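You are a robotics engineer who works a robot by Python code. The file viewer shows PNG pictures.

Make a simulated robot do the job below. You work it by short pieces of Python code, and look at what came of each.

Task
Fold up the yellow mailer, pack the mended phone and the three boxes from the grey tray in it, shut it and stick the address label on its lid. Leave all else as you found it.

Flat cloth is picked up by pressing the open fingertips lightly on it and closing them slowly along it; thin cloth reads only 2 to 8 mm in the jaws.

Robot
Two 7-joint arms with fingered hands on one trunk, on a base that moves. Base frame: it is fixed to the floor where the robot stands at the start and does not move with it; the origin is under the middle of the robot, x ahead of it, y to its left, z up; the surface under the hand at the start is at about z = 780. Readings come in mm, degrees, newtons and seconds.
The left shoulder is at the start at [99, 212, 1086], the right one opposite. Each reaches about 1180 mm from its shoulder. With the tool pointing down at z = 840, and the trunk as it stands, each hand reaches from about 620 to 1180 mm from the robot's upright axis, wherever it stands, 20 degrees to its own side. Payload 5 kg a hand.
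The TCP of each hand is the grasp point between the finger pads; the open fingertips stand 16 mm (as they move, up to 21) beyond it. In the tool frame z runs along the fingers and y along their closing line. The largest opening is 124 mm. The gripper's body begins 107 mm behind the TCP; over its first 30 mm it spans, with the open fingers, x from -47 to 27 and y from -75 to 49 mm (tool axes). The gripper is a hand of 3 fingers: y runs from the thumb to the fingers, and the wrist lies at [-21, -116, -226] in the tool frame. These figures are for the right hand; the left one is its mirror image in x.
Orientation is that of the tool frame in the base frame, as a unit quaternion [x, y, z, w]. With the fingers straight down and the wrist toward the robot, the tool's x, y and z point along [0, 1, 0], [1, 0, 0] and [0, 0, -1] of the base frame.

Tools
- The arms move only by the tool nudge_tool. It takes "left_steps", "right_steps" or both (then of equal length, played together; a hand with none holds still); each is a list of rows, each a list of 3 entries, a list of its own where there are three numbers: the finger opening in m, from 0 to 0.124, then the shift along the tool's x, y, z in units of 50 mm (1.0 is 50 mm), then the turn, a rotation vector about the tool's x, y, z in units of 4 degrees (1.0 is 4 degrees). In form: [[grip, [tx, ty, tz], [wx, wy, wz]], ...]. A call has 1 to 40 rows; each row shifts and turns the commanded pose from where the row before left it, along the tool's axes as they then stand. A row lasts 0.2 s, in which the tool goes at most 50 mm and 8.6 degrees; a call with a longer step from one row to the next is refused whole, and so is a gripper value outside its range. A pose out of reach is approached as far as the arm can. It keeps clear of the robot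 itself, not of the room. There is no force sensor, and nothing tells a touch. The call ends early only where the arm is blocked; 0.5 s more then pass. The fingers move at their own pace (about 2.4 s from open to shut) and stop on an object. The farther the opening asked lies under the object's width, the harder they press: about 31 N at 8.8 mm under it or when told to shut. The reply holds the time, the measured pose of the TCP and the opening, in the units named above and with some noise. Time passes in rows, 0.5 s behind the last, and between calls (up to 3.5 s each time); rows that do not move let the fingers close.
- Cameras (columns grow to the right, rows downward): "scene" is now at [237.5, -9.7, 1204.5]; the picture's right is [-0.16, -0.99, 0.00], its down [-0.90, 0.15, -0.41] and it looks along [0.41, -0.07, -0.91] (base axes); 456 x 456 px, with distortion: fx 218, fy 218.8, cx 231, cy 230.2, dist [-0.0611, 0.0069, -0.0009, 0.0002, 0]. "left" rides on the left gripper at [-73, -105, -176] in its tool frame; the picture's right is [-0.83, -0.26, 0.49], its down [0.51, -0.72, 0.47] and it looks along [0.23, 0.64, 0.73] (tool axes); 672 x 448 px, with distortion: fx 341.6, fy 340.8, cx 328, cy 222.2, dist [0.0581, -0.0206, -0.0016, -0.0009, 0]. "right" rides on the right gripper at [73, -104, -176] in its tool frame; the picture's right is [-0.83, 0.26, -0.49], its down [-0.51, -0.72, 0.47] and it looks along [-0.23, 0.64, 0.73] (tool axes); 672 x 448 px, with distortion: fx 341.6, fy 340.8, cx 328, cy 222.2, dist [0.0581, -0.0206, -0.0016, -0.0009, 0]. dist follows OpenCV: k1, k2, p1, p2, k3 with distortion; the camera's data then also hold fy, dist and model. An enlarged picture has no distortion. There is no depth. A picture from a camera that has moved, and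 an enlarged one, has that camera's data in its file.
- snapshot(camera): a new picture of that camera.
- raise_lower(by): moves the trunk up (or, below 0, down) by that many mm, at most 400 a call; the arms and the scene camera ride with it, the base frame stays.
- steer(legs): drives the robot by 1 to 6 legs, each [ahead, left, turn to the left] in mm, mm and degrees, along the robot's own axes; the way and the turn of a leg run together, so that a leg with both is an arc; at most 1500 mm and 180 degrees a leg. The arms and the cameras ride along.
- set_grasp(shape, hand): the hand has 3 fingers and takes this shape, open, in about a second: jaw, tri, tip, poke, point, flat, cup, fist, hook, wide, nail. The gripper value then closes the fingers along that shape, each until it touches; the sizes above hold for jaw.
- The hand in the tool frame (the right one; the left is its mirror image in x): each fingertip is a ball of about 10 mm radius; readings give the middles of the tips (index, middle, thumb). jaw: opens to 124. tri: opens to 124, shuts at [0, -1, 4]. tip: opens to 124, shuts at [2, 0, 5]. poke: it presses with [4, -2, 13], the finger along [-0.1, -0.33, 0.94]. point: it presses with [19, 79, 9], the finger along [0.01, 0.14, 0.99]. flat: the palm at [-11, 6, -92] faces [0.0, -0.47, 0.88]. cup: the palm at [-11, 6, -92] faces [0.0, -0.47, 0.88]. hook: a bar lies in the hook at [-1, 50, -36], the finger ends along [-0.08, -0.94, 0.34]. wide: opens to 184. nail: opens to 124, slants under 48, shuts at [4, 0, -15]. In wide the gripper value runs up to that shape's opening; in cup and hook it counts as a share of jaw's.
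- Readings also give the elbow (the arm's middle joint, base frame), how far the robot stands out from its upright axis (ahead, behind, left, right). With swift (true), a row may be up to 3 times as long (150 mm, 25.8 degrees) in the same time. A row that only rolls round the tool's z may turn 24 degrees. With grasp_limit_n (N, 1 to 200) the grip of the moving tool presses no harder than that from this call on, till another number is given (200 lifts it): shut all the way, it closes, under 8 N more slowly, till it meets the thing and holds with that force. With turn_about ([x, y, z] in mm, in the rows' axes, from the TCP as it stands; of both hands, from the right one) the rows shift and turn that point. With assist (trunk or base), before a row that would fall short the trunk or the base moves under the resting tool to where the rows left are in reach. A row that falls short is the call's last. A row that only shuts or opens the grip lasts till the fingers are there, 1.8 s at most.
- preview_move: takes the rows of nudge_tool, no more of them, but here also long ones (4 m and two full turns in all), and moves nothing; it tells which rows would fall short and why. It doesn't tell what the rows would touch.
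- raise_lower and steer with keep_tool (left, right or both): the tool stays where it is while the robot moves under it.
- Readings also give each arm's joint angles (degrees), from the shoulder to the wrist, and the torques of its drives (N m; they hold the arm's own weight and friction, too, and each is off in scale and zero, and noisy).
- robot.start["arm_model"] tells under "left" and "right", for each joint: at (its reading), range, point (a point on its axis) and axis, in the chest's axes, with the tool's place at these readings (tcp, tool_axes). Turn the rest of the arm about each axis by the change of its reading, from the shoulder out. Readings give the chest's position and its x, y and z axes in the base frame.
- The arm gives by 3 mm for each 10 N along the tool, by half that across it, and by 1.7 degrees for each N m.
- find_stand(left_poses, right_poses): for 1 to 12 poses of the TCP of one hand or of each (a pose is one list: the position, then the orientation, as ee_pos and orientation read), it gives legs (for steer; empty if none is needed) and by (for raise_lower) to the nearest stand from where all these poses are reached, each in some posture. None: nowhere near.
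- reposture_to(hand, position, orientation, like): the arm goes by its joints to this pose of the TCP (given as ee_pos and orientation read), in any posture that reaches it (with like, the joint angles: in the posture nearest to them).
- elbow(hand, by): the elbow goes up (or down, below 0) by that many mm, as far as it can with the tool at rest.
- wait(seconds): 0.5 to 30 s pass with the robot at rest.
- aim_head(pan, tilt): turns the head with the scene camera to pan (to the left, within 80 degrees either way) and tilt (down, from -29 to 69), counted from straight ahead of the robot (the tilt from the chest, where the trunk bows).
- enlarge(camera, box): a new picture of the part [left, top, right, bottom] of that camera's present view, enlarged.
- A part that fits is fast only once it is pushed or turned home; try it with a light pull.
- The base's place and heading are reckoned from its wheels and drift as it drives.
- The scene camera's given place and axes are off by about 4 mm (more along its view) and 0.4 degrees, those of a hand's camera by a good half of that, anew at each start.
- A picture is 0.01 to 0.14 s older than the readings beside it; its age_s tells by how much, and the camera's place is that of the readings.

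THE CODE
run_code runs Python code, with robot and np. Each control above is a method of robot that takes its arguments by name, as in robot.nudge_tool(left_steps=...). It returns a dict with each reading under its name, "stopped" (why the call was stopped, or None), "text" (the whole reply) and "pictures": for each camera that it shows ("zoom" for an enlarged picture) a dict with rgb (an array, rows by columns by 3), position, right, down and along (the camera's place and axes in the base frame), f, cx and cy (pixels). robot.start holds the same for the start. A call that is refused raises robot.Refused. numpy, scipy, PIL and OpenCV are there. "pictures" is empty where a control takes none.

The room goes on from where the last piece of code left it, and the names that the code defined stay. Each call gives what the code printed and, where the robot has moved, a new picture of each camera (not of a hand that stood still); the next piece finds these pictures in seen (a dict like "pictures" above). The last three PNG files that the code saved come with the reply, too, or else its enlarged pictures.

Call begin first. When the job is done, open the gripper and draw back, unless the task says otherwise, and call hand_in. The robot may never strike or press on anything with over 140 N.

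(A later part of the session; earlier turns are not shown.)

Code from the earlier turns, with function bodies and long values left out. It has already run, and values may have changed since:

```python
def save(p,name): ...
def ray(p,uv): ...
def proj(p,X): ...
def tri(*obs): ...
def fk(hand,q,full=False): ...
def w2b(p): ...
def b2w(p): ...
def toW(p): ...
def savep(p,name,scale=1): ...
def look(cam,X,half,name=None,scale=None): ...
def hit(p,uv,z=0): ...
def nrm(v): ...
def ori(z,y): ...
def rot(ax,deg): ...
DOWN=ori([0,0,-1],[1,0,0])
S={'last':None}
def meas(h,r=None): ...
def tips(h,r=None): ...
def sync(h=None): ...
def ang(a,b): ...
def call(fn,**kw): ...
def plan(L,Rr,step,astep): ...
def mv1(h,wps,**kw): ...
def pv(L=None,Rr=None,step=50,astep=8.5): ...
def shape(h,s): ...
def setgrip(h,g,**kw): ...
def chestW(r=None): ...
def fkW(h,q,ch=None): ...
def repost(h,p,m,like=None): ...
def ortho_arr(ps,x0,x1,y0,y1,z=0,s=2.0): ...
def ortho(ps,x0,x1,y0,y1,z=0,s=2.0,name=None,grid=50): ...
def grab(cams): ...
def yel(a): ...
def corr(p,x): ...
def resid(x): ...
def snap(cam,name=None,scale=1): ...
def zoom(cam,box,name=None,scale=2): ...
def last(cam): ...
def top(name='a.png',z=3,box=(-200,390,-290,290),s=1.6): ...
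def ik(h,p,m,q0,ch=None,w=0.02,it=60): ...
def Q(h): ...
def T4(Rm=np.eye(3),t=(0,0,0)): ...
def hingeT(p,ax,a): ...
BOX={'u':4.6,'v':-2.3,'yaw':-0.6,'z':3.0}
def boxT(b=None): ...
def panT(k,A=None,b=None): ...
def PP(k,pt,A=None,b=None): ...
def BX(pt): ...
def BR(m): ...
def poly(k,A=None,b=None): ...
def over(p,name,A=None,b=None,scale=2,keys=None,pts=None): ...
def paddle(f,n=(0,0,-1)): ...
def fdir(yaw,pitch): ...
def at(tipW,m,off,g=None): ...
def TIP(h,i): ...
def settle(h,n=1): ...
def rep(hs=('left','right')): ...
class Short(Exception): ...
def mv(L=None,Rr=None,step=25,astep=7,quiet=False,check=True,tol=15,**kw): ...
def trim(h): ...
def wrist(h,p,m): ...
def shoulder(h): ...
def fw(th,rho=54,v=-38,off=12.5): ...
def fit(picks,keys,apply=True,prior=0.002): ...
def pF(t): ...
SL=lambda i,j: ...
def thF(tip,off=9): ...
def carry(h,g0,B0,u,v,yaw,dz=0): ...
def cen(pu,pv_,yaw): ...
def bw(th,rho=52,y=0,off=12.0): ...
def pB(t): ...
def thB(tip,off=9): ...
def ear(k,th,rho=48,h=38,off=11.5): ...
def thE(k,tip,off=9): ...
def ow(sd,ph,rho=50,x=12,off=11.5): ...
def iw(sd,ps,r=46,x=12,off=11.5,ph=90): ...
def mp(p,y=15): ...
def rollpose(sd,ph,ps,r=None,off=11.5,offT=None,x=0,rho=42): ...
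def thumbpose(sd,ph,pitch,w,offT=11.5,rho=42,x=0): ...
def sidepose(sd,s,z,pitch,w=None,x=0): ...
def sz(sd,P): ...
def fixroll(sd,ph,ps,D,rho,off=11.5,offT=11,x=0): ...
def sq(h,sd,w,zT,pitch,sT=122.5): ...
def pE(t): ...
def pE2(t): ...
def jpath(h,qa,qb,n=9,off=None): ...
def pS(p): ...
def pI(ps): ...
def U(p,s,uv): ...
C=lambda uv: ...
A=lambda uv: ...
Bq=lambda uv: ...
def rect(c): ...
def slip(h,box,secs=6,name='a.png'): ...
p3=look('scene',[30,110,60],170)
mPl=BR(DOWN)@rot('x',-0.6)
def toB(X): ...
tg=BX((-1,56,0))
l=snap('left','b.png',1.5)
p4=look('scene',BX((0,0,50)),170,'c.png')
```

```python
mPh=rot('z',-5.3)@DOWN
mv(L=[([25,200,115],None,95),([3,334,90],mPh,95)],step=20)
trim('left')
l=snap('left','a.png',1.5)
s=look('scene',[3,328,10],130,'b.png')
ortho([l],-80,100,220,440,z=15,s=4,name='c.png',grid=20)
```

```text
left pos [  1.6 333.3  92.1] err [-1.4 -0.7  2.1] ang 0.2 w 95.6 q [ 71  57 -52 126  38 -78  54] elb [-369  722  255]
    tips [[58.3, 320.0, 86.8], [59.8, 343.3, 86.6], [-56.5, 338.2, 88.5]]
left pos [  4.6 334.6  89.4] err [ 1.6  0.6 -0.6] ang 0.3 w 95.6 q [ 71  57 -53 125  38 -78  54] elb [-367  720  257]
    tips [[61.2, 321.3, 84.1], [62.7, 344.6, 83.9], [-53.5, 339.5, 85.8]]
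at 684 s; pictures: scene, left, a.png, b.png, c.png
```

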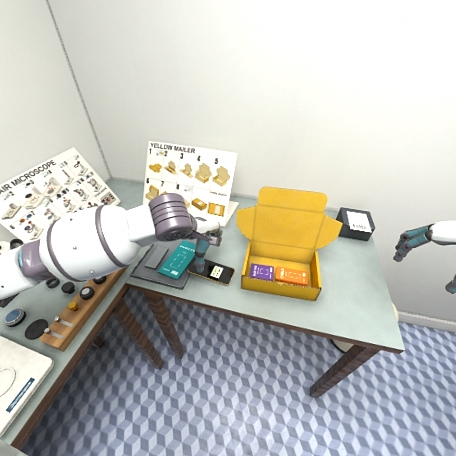

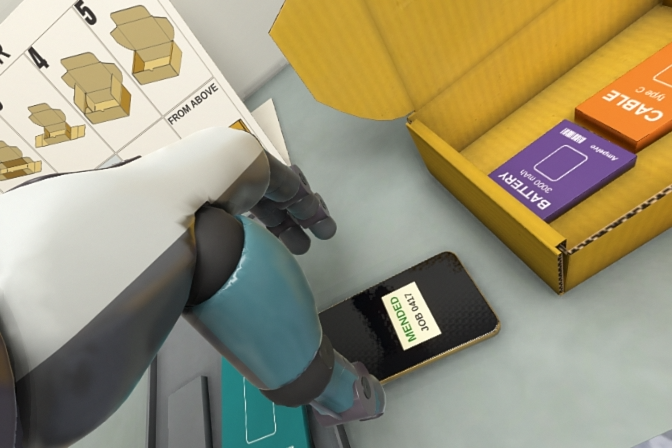

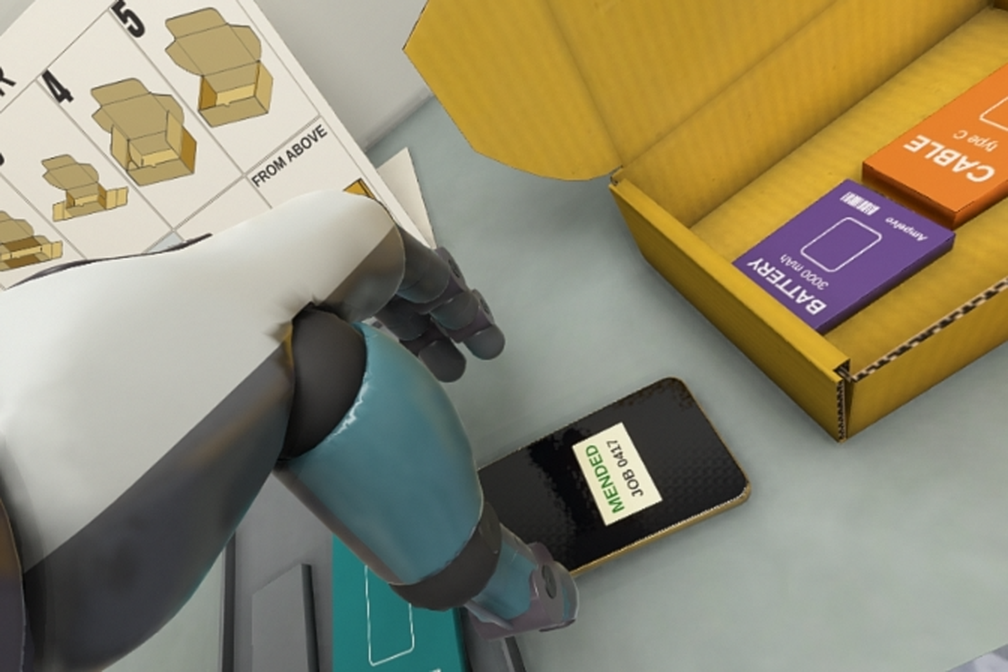

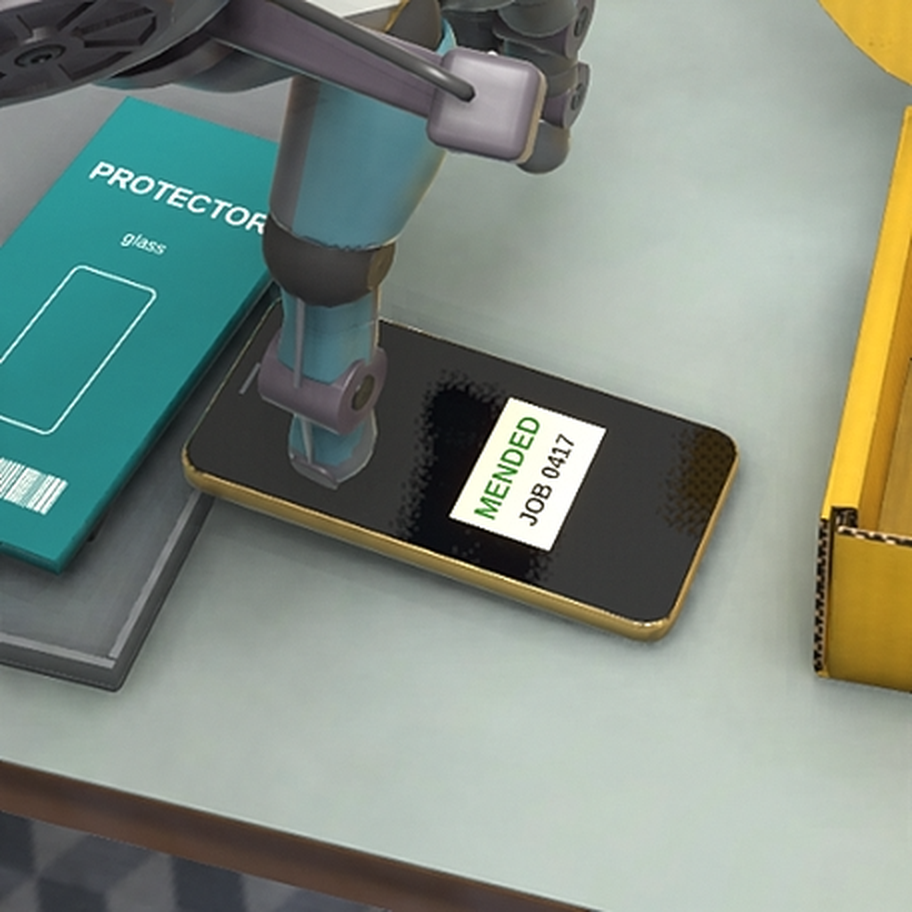

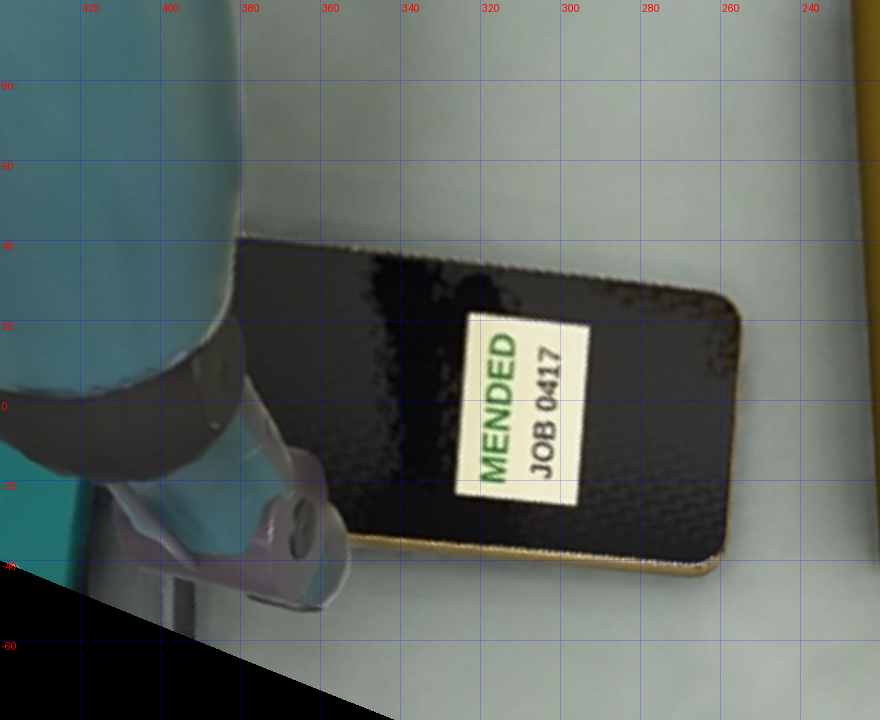

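```python
mPh=rot('z',-5.3)@DOWN@rot('x',-1.2)
mv(L=[([1.5,333,35],mPh,86)],step=12)
trim('left')
for z in [22,19,17,15.5,14]:
    mv(L=[([1.5,333,z],mPh,86)],step=4)
a=zoom('left',[240,170,500,400],'a.png',1.5)
s=look('scene',[3,328,10],90,'b.png')
```

```text
left pos [  4.6 333.2  33. ] err [ 3.1  0.2 -2. ] ang 0.3 w 87.1 q [ 66  56 -55 123  32 -72  55] elb [-381  719  236]
    tips [[55.5, 319.2, 29.3], [57.7, 343.5, 28.6], [-49.2, 338.1, 28.8]]
left pos [  0.4 332.6  36.3] err [-1.1 -0.4  1.3] ang 0.3 w 87.2 q [ 66  57 -55 124  31 -72  56] elb [-384  721  236]
    tips [[51.3, 318.6, 33.0], [53.6, 342.9, 32.5], [-53.0, 337.2, 31.6]]
left pos [  0.2 331.7  23.4] err [-1.3 -1.3  1.4] ang 0.3 w 87.2 q [ 65  56 -55 123  30 -71  56] elb [-387  720  234]
    tips [[51.1, 317.7, 20.1], [53.3, 342.0, 19.6], [-53.2, 336.3, 18.7]]
left pos [  0.5 332.5  21.2] err [-1.  -0.5  2.2] ang 0.4 w 87.2 q [ 65  57 -56 123  30 -70  56] elb [-383  717  233]
    tips [[51.4, 318.5, 18.0], [53.6, 342.8, 17.4], [-52.9, 337.1, 16.4]]
left pos [ -0.4 332.6  18.5] err [-1.9 -0.4  1.5] ang 0.4 w 87.2 q [ 65  57 -56 123  30 -70  56] elb [-383  718  234]
    tips [[50.5, 318.7, 15.3], [52.8, 343.0, 14.7], [-53.8, 337.3, 13.7]]
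left pos [  0.7 333.2  17.9] err [-0.8  0.2  2.4] ang 0.4 w 87.2 q [ 65  57 -56 123  30 -70  56] elb [-383  718  234]
    tips [[51.6, 319.3, 14.7], [53.8, 343.6, 14.1], [-52.7, 337.9, 13.1]]
left pos [  0.2 332.8  16.1] err [-1.3 -0.2  2.1] ang 0.4 w 87.2 q [ 65  56 -56 123  30 -70  56] elb [-387  717  234]
    tips [[51.1, 318.8, 12.9], [53.4, 343.1, 12.3], [-53.2, 337.5, 11.3]]
at 690 s; pictures: scene, left, a.png, b.png
```

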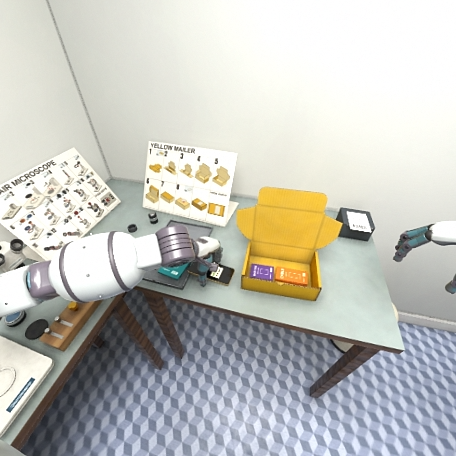

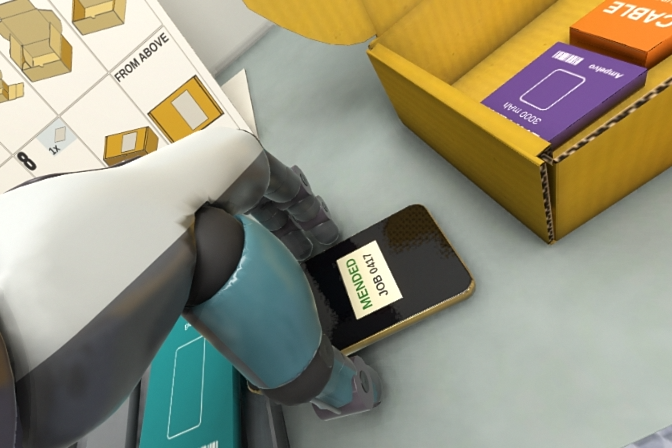

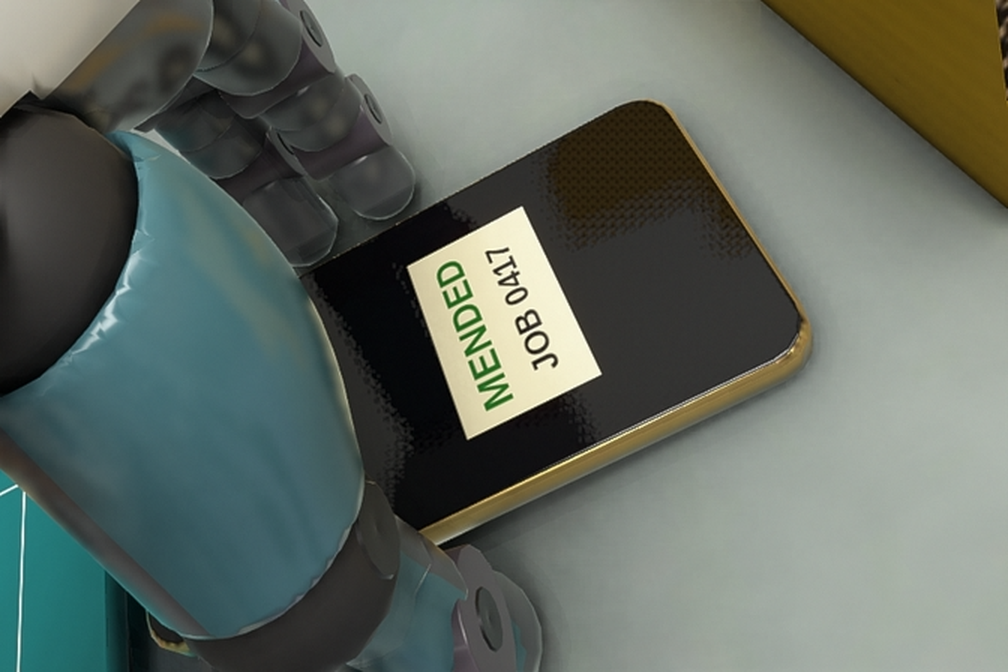

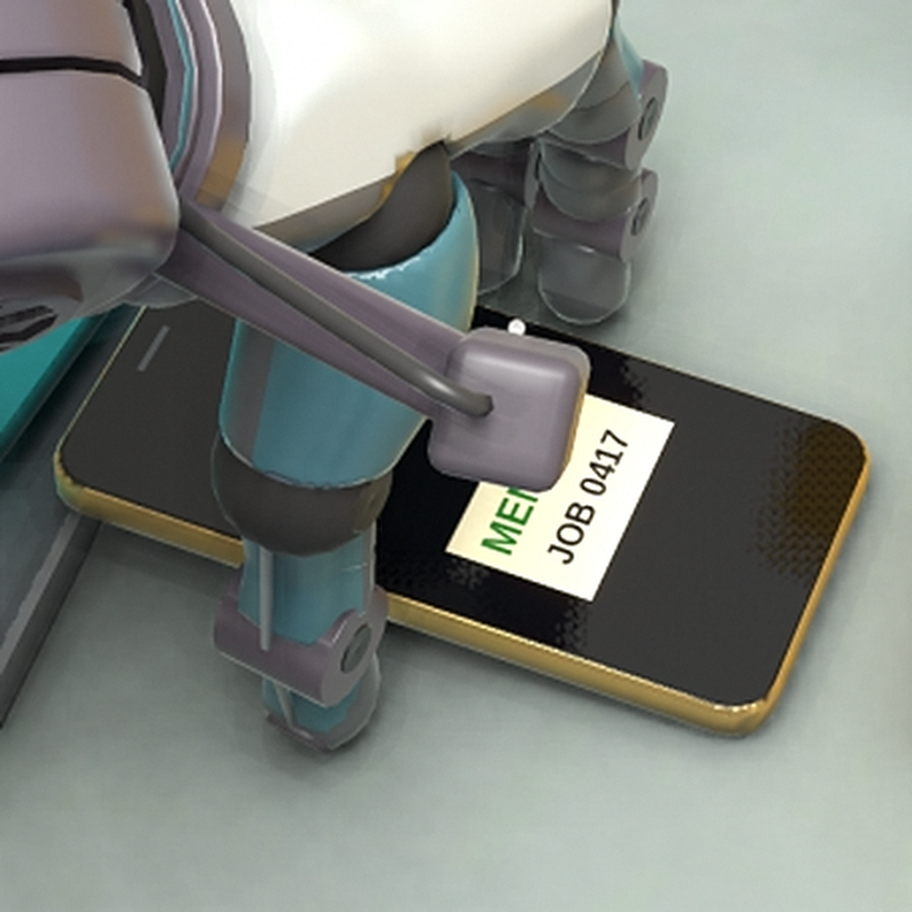

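```python
for z in [12.5,11,9.5]:
    mv(L=[([2.5,333,z],mPh,86)],step=4)
```

```text
left pos [  0.4 332.6  15.8] err [-2.1 -0.4  3.3] ang 0.3 w 87.1 q [ 65  56 -56 122  30 -70  56] elb [-383  717  233]
    tips [[51.3, 318.7, 12.4], [53.5, 343.0, 11.9], [-53.0, 337.3, 11.2]]
left pos [  0.7 333.9  16.2] err [-1.8  0.9  5.2] ang 0.2 w 87.1 q [ 65  56 -56 122  30 -70  56] elb [-383  717  233]
    tips [[51.6, 319.9, 12.7], [53.8, 344.2, 12.1], [-52.7, 338.6, 11.7]]
left pos [  0.9 334.   16. ] err [-1.6  1.   6.5] ang 0.2 w 87.1 q [ 65  56 -56 122  30 -70  56] elb [-385  717  230]
    tips [[51.8, 320.0, 12.4], [54.0, 344.3, 11.8], [-52.5, 338.6, 11.7]]
at 691 s; pictures: scene
```

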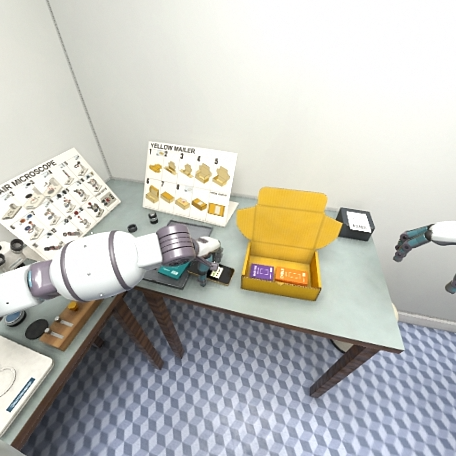

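```python
mv(L=[([2.5,333,15],mPh,86)],step=4)
mv(L=[(None,None,60)],grasp_limit_n=18); call('wait',seconds=1.0); rep('left')
a0=zoom('left',[240,170,500,400],'a.png',1.5)
mv(L=[([2.5,331,25],mPh,60)],step=3)
a1=zoom('left',[240,170,500,400],'b.png',1.5)
call('wait',seconds=8); rep('left')
a2=zoom('left',[240,170,500,400],'c.png',1.5)
```

```text
left pos [  1.  334.2  16.2] err [-1.5  1.2  1.2] ang 0.3 w 87.1 q [ 65  56 -56 122  30 -70  56] elb [-385  718  230]
    tips [[51.9, 320.2, 12.5], [54.1, 344.5, 12.0], [-52.4, 339.0, 11.9]]
left pos [  0.  333.   16.7] err [-2.5  0.   1.7] ang 0.2 w 65.8 q [ 65  56 -56 122  30 -70  56] elb [-385  718  230]
    tips [[41.5, 320.1, 12.5], [41.9, 343.5, 13.0], [-45.6, 337.5, 12.4]]
Traceback (most recent call last):
  File "code105", line 2, in <module>
    mv(L=[(None,None,60)],grasp_limit_n=18); call('wait',seconds=1.0); rep('left')
                                                                       ~~~^^^^^^^^
  File "code21", line 5, in rep
    p,m=meas(h); c=cmd[h]
        ~~~~^^^
KeyError: 'l_ee_pos'
at 694 s; pictures: scene, left
```

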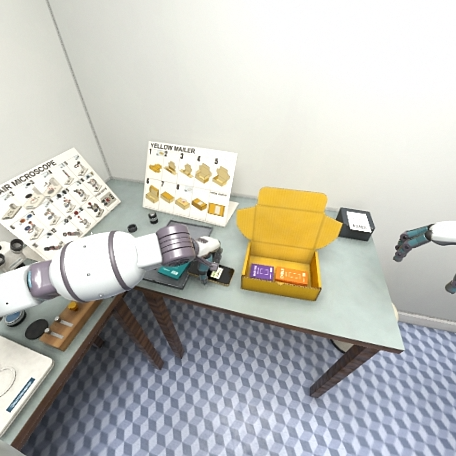

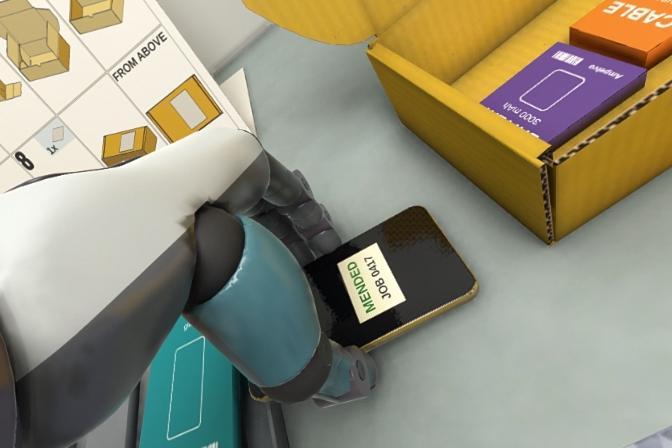

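```python
import inspect
def rp(h):
    p,m=meas(h); print(h,p.round(1),'tips',np.round(tips(h),1).tolist())
a0=zoom('left',[240,170,500,400],'a.png',1.5)
mv(L=[([2.5,331,25],mPh,60)],step=3)
a1=zoom('left',[240,170,500,400],'b.png',1.5)
call('wait',seconds=8); rp('left')
a2=zoom('left',[240,170,500,400],'c.png',1.5)
```

```text
left pos [  1.4 331.4  25.9] err [-1.1  0.4  0.9] ang 0.3 w 64.7 q [ 65  56 -56 123  30 -71  56] elb [-384  719  232]
    tips [[42.5, 319.6, 22.1], [43.4, 343.3, 21.8], [-44.2, 335.9, 21.3]]
left [  1.3 331.4  25.8] tips [[41.6, 320.2, 21.4], [43.3, 343.3, 21.7], [-44.5, 337.7, 20.8]]
at 703 s; pictures: scene, left, a.png, b.png, c.png
```

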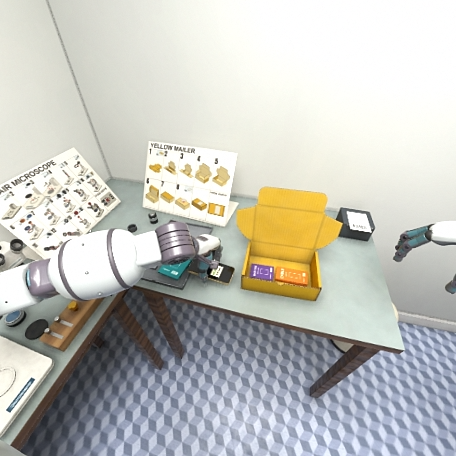

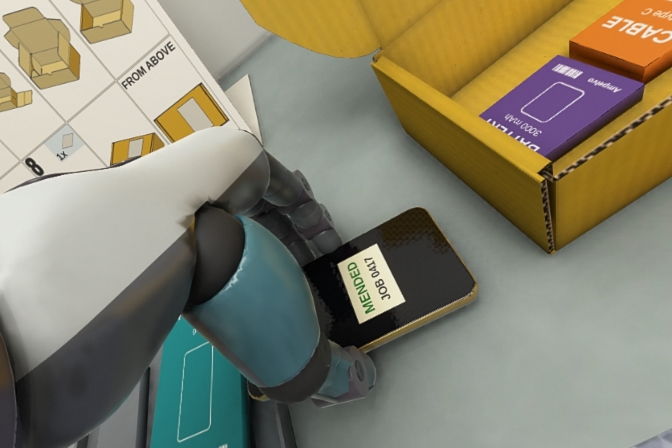

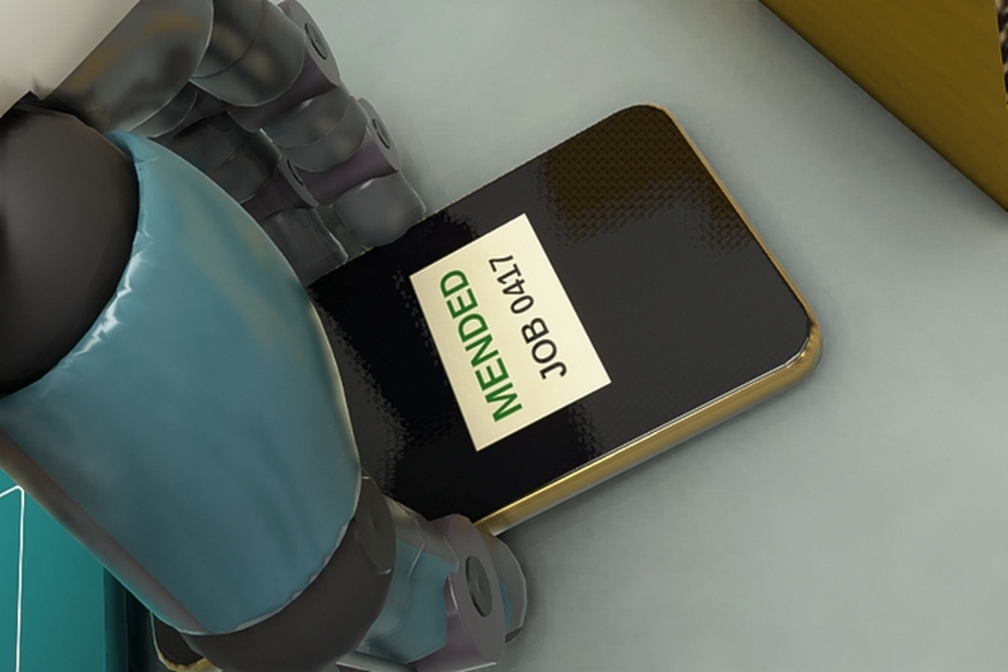

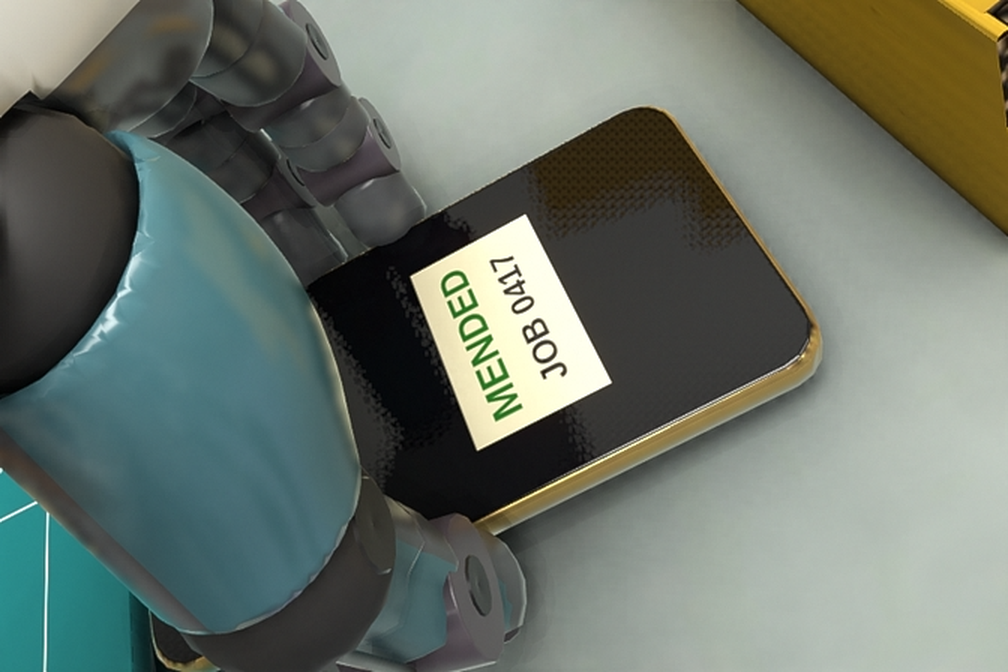

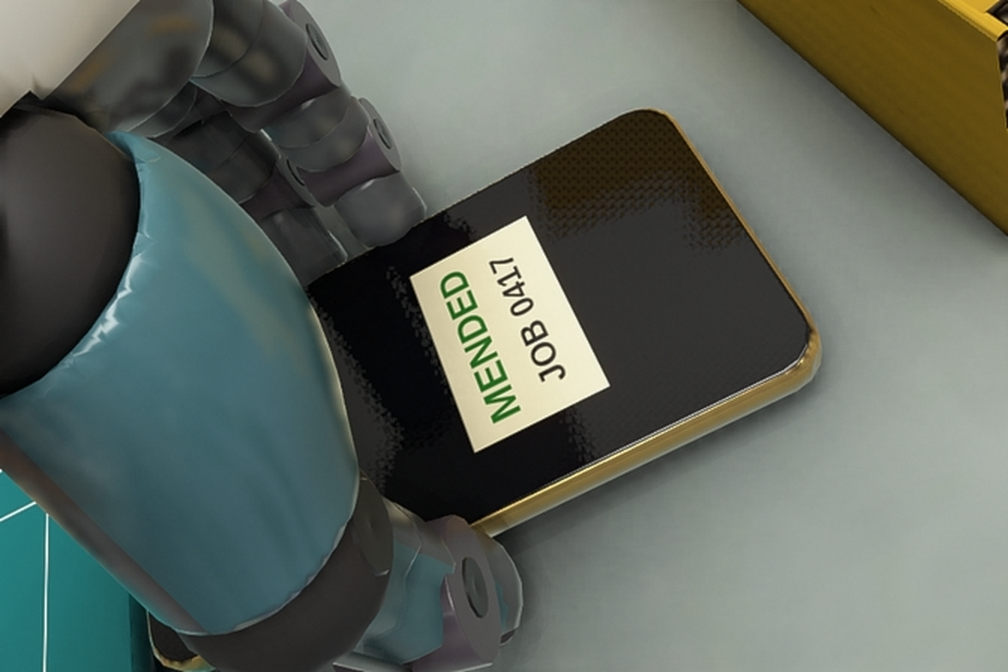

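```python
import cv2
def shift(pa,pb,roi):
    A=cv2.cvtColor(pa['rgb'],cv2.COLOR_RGB2GRAY).astype(np.float32); B=cv2.cvtColor(pb['rgb'],cv2.COLOR_RGB2GRAY).astype(np.float32)
    x0,y0,x1,y1=roi
    W=np.eye(2,3,dtype=np.float32)
    try:
        cc,W=cv2.findTransformECC(A[y0:y1,x0:x1],B[y0:y1,x0:x1],W,cv2.MOTION_TRANSLATION,(3,100,1e-5),None,5)
    except Exception as e: return None
    return W[:,2].round(2)
print(a0.keys(), a0['rgb'].shape)
roi1=(265,135,420,310); roi2=(480,190,570,290)
print(shift(a0,a1,roi1),shift(a1,a2,roi1),shift(a0,a1,roi2),shift(a1,a2,roi2))
pr=a2
for i in range(3):
    call('wait',seconds=4); 
    a3=zoom('left',[240,170,500,400],'c.png',1.5)
    print(shift(pr,a3,roi1),shift(pr,a3,roi2),S['last']['left_grip_width']); pr=a3
s=look('scene',[3,328,15],90,'b.png')
```

```text
dict_keys(['position', 'right', 'down', 'along', 'f', 'cx', 'cy', 'age_s', 'rgb']) (448, 672, 3)
[0.38 0.15] [-0.73  1.21] [0.35 1.54] [-0.74  2.88]
[ 0.44 -0.61] [ 0.39 -1.56] 64.7
[ 2.05 -1.56] [ 2.11 -4.22] 64.8
[-1.79  0.46] [-1.87  2.28] 64.5
at 715 s; pictures: scene, c.png, b.png
```

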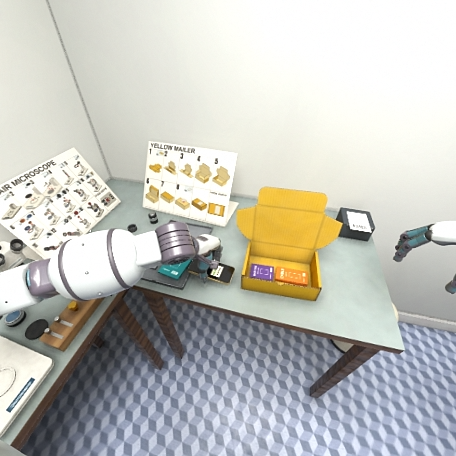

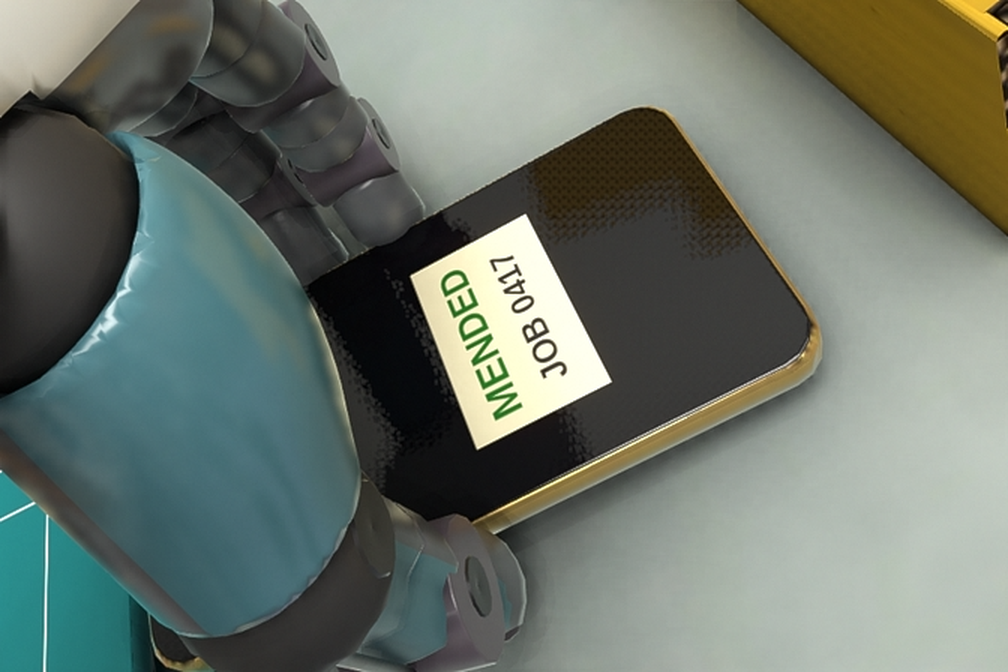

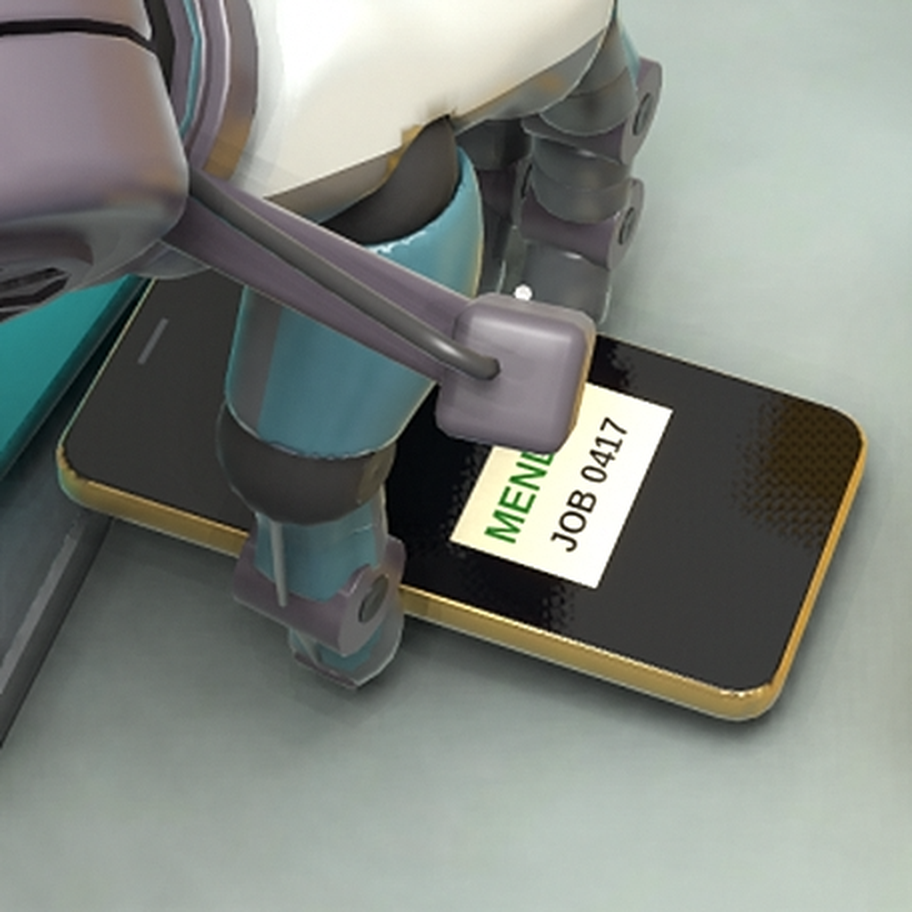

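```python
for a,b in [((414,456),(864,163)),((400,563),(955,212)),((391,457),(850,178)),((383,561),(955,233))]:
    X=tri(U(p4,2,a),U(l,1.5,b)); print(X, toB(X[0]).round(1))
mP2=rot('z',BOX['yaw'])@rot('x',-4.6)@DOWN@rot('x',-1.2)
tg=BX((-6,-3,0)); print(tg)
mv(L=[([4,331,96],mPh,60),([25,250,97],mP2,60),([tg[0],tg[1],95],mP2,60)],step=12,astep=3)
a3=zoom('left',[240,170,500,400],'a.png',1.5)
print(shift(a2,a3,roi1))
l=snap('left','b.png',1.5)
s=look('scene',BX((0,0,50)),170,'c.png')
```

```text
(array([ 69.45, 115.17,  18.84]), [0.4, 0.4]) [25.9 10.6 14.4]
(array([ 18.28, 114.63,  17.7 ]), [1.0, 1.0]) [-25.2  12.7  13.2]
(array([ 67.84, 124.09,  17.1 ]), [0.5, 0.5]) [24.8 19.6 12.6]
(array([ 11.15, 122.47,  21.27]), [2.2, 2.2]) [-31.9  20.9  16.8]
[38.26 99.97  4.47]
left pos [ 36.8 100.3  96.2] err [-1.5  0.3  1.2] ang 0.3 w 64.6 q [ 77  28 -61 116  23 -95  70] elb [-233  528  177]
    tips [[79.1, 92.4, 93.3], [77.1, 118.2, 90.7], [-8.9, 99.5, 92.2]]
[0.94 0.14]
at 720 s; pictures: scene, left, a.png, b.png, c.png
```

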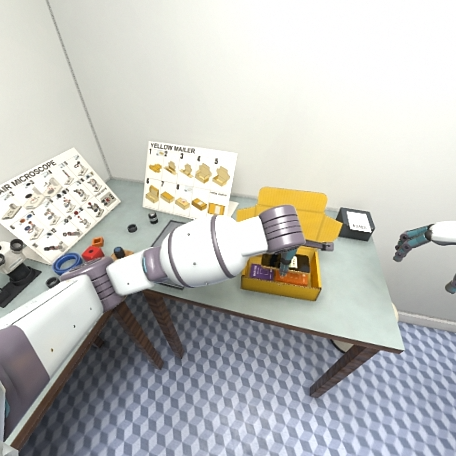

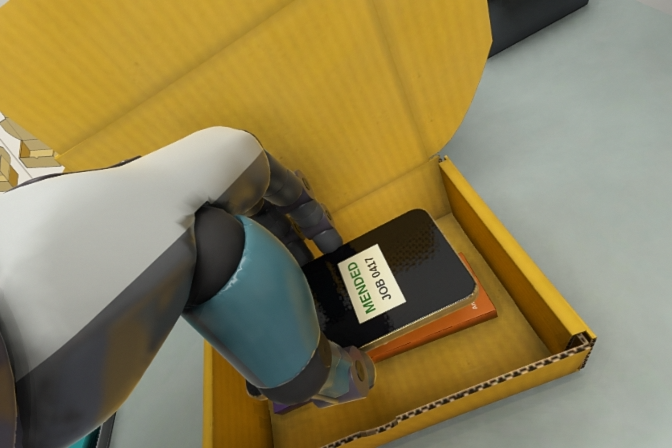

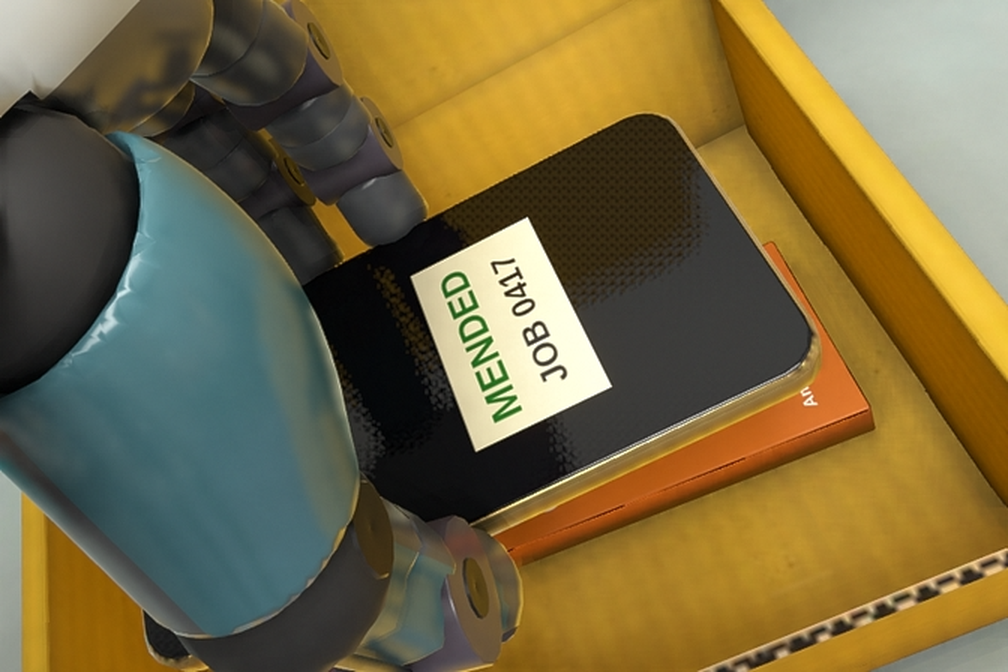

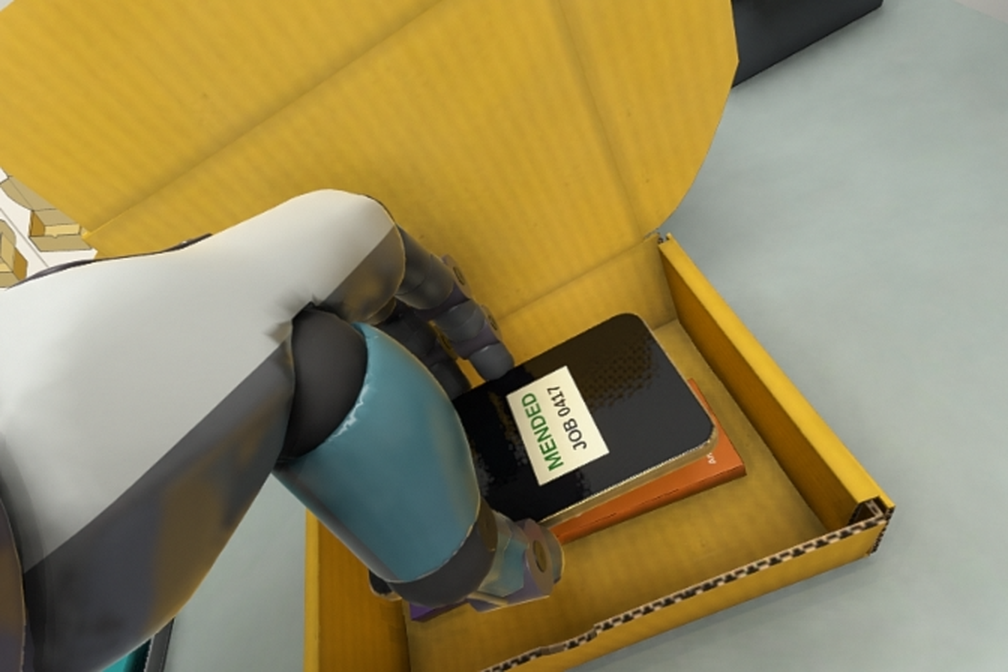

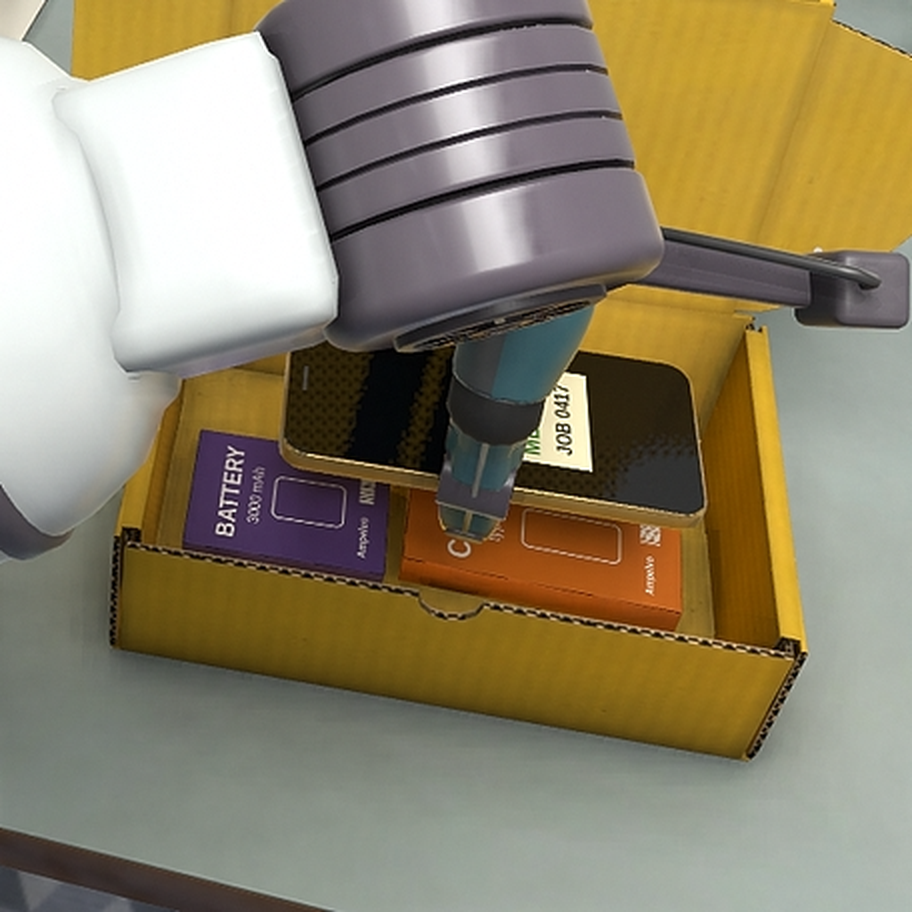

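```python
tg=BX((-5,-3,0))
mv(L=[([tg[0],tg[1],40],mP2,60)],step=10)
pr=zoom('left',[240,170,500,400],'a.png',1.5)
for z in [35,32,30,28.5,27]:
    mv(L=[([tg[0],tg[1],z],mP2,60)],step=3)
    a3=zoom('left',[240,170,500,400],'a.png',1.5)
    d1=shift(pr,a3,roi1); d2=shift(pr,a3,roi2); print(z,d1,d2)
    if np.abs(d1).max()>4: break
s=look('scene',BX((0,0,50)),170,'c.png')
```

```text
left pos [ 37.7 100.5  41.3] err [-1.6  0.4  1.3] ang 0.3 w 64.6 q [ 74  28 -63 114  20 -90  71] elb [-253  530  161]
    tips [[80.0, 92.6, 38.4], [78.0, 118.4, 35.8], [-7.0, 98.7, 36.5]]
left pos [38.6 99.9 35.6] err [-0.7 -0.2  0.6] ang 0.3 w 64.6 q [ 74  28 -63 113  19 -89  71] elb [-253  533  153]
    tips [[80.9, 92.0, 32.7], [79.0, 117.8, 30.1], [-6.1, 98.1, 30.8]]
35 [-0.    0.02] [ 0.07 -0.3 ]
left pos [ 37.5 100.1  31.9] err [-1.7  0.  -0.1] ang 0.3 w 64.7 q [ 73  28 -63 113  19 -89  71] elb [-252  531  157]
    tips [[80.1, 94.4, 28.7], [78.0, 116.4, 26.3], [-6.7, 97.2, 27.3]]
32 [ 0.31 -0.86] [ 0.14 -2.41]
left pos [37.2 99.  30.8] err [-2.1 -1.   0.8] ang 0.3 w 64.7 q [ 73  28 -63 113  19 -89  71] elb [-254  530  155]
    tips [[79.7, 93.4, 27.6], [77.6, 115.4, 25.2], [-7.0, 96.2, 26.2]]
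30 [ 0.18 -1.  ] [-0.01 -2.78]
left pos [37.8 98.7 28.5] err [-1.5 -1.4  0. ] ang 0.3 w 64.7 q [ 73  28 -63 113  19 -89  71] elb [-255  533  154]
    tips [[80.3, 93.0, 25.3], [78.3, 115.0, 22.9], [-6.4, 95.8, 23.9]]
28.5 [-0.43 -1.65] [-0.55 -4.6 ]
left pos [ 38.  100.8  28.7] err [-1.3  0.8  1.7] ang 0.5 w 64.7 q [ 73  28 -63 113  19 -89  71] elb [-255  535  152]
    tips [[80.5, 95.2, 25.6], [78.4, 117.2, 23.2], [-6.2, 97.9, 23.9]]
27 [-0.84 -2.22] [-0.81 -6.3 ]
at 725 s; pictures: scene, left, a.png, c.png
```

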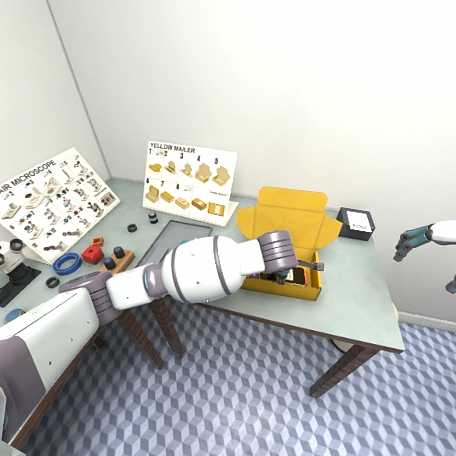

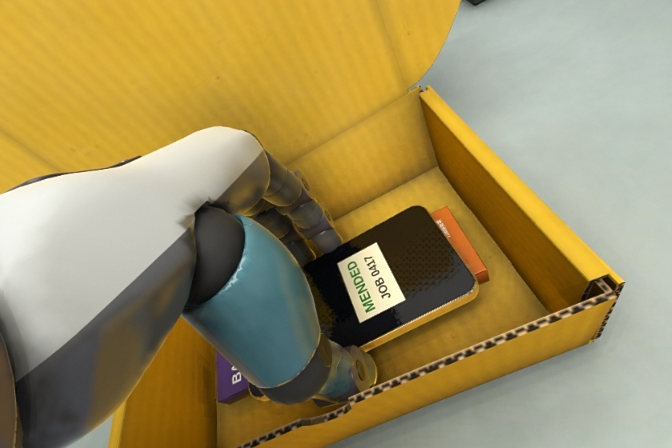

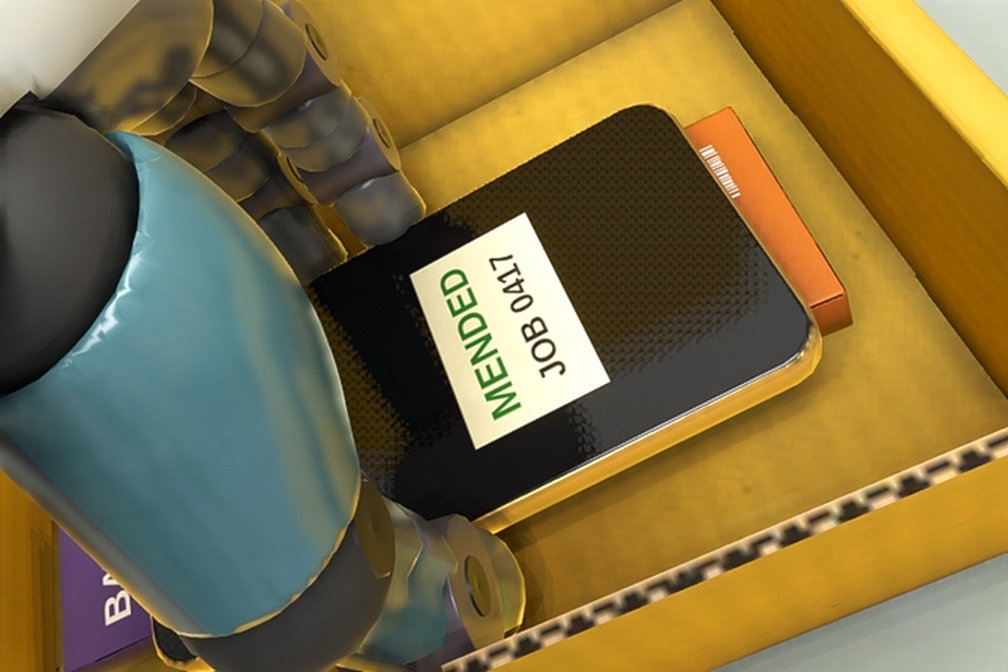

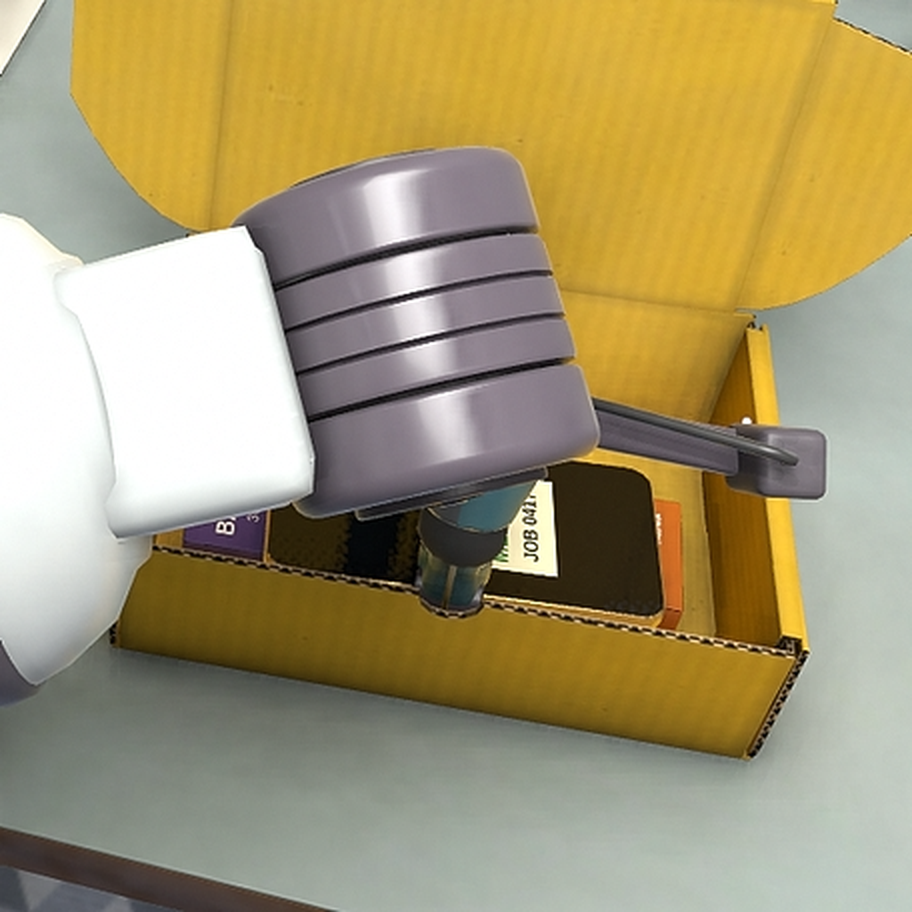

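```python
mv(L=[([tg[0]+1.5,tg[1],28.5],mP2,78)],step=3); call('wait',seconds=1.0); rp('left')
l=snap('left','a.png',1.5)
mv(L=[([tg[0]+1,tg[1],110],mP2,78)],step=10)
l=snap('left','b.png',1.5)
mv(L=[([25,250,125],mPh,78),([15,330,125],mPh,100)],step=25)
p4=look('scene',BX((0,0,50)),170,'c.png')
```

```text
left pos [ 39.9 100.9  29.4] err [-0.9  0.9  0.9] ang 0.4 w 69.0 q [ 74  28 -64 113  19 -88  71] elb [-253  532  156]
    tips [[83.4, 94.1, 26.1], [82.3, 118.4, 24.4], [-8.3, 98.1, 24.4]]
left [ 39.8 100.3  30.5] tips [[88.8, 94.4, 27.4], [87.0, 116.9, 25.5], [-9.5, 97.2, 25.0]]
left pos [ 37.7 100.5 110.4] err [-2.6  0.4  0.4] ang 0.5 w 77.8 q [ 78  27 -60 117  24 -96  70] elb [-227  528  186]
    tips [[86.7, 94.5, 107.4], [84.8, 117.1, 105.3], [-11.6, 97.3, 104.8]]
left pos [ 13.6 331.1 126.7] err [-1.4  1.1  1.7] ang 0.3 w 100.3 q [ 73  56 -51 126  40 -80  54] elb [-359  717  263]
    tips [[71.8, 317.3, 122.7], [73.3, 341.7, 123.0], [-47.3, 336.4, 121.3]]
at 732 s; pictures: scene, left, a.png, b.png, c.png
```

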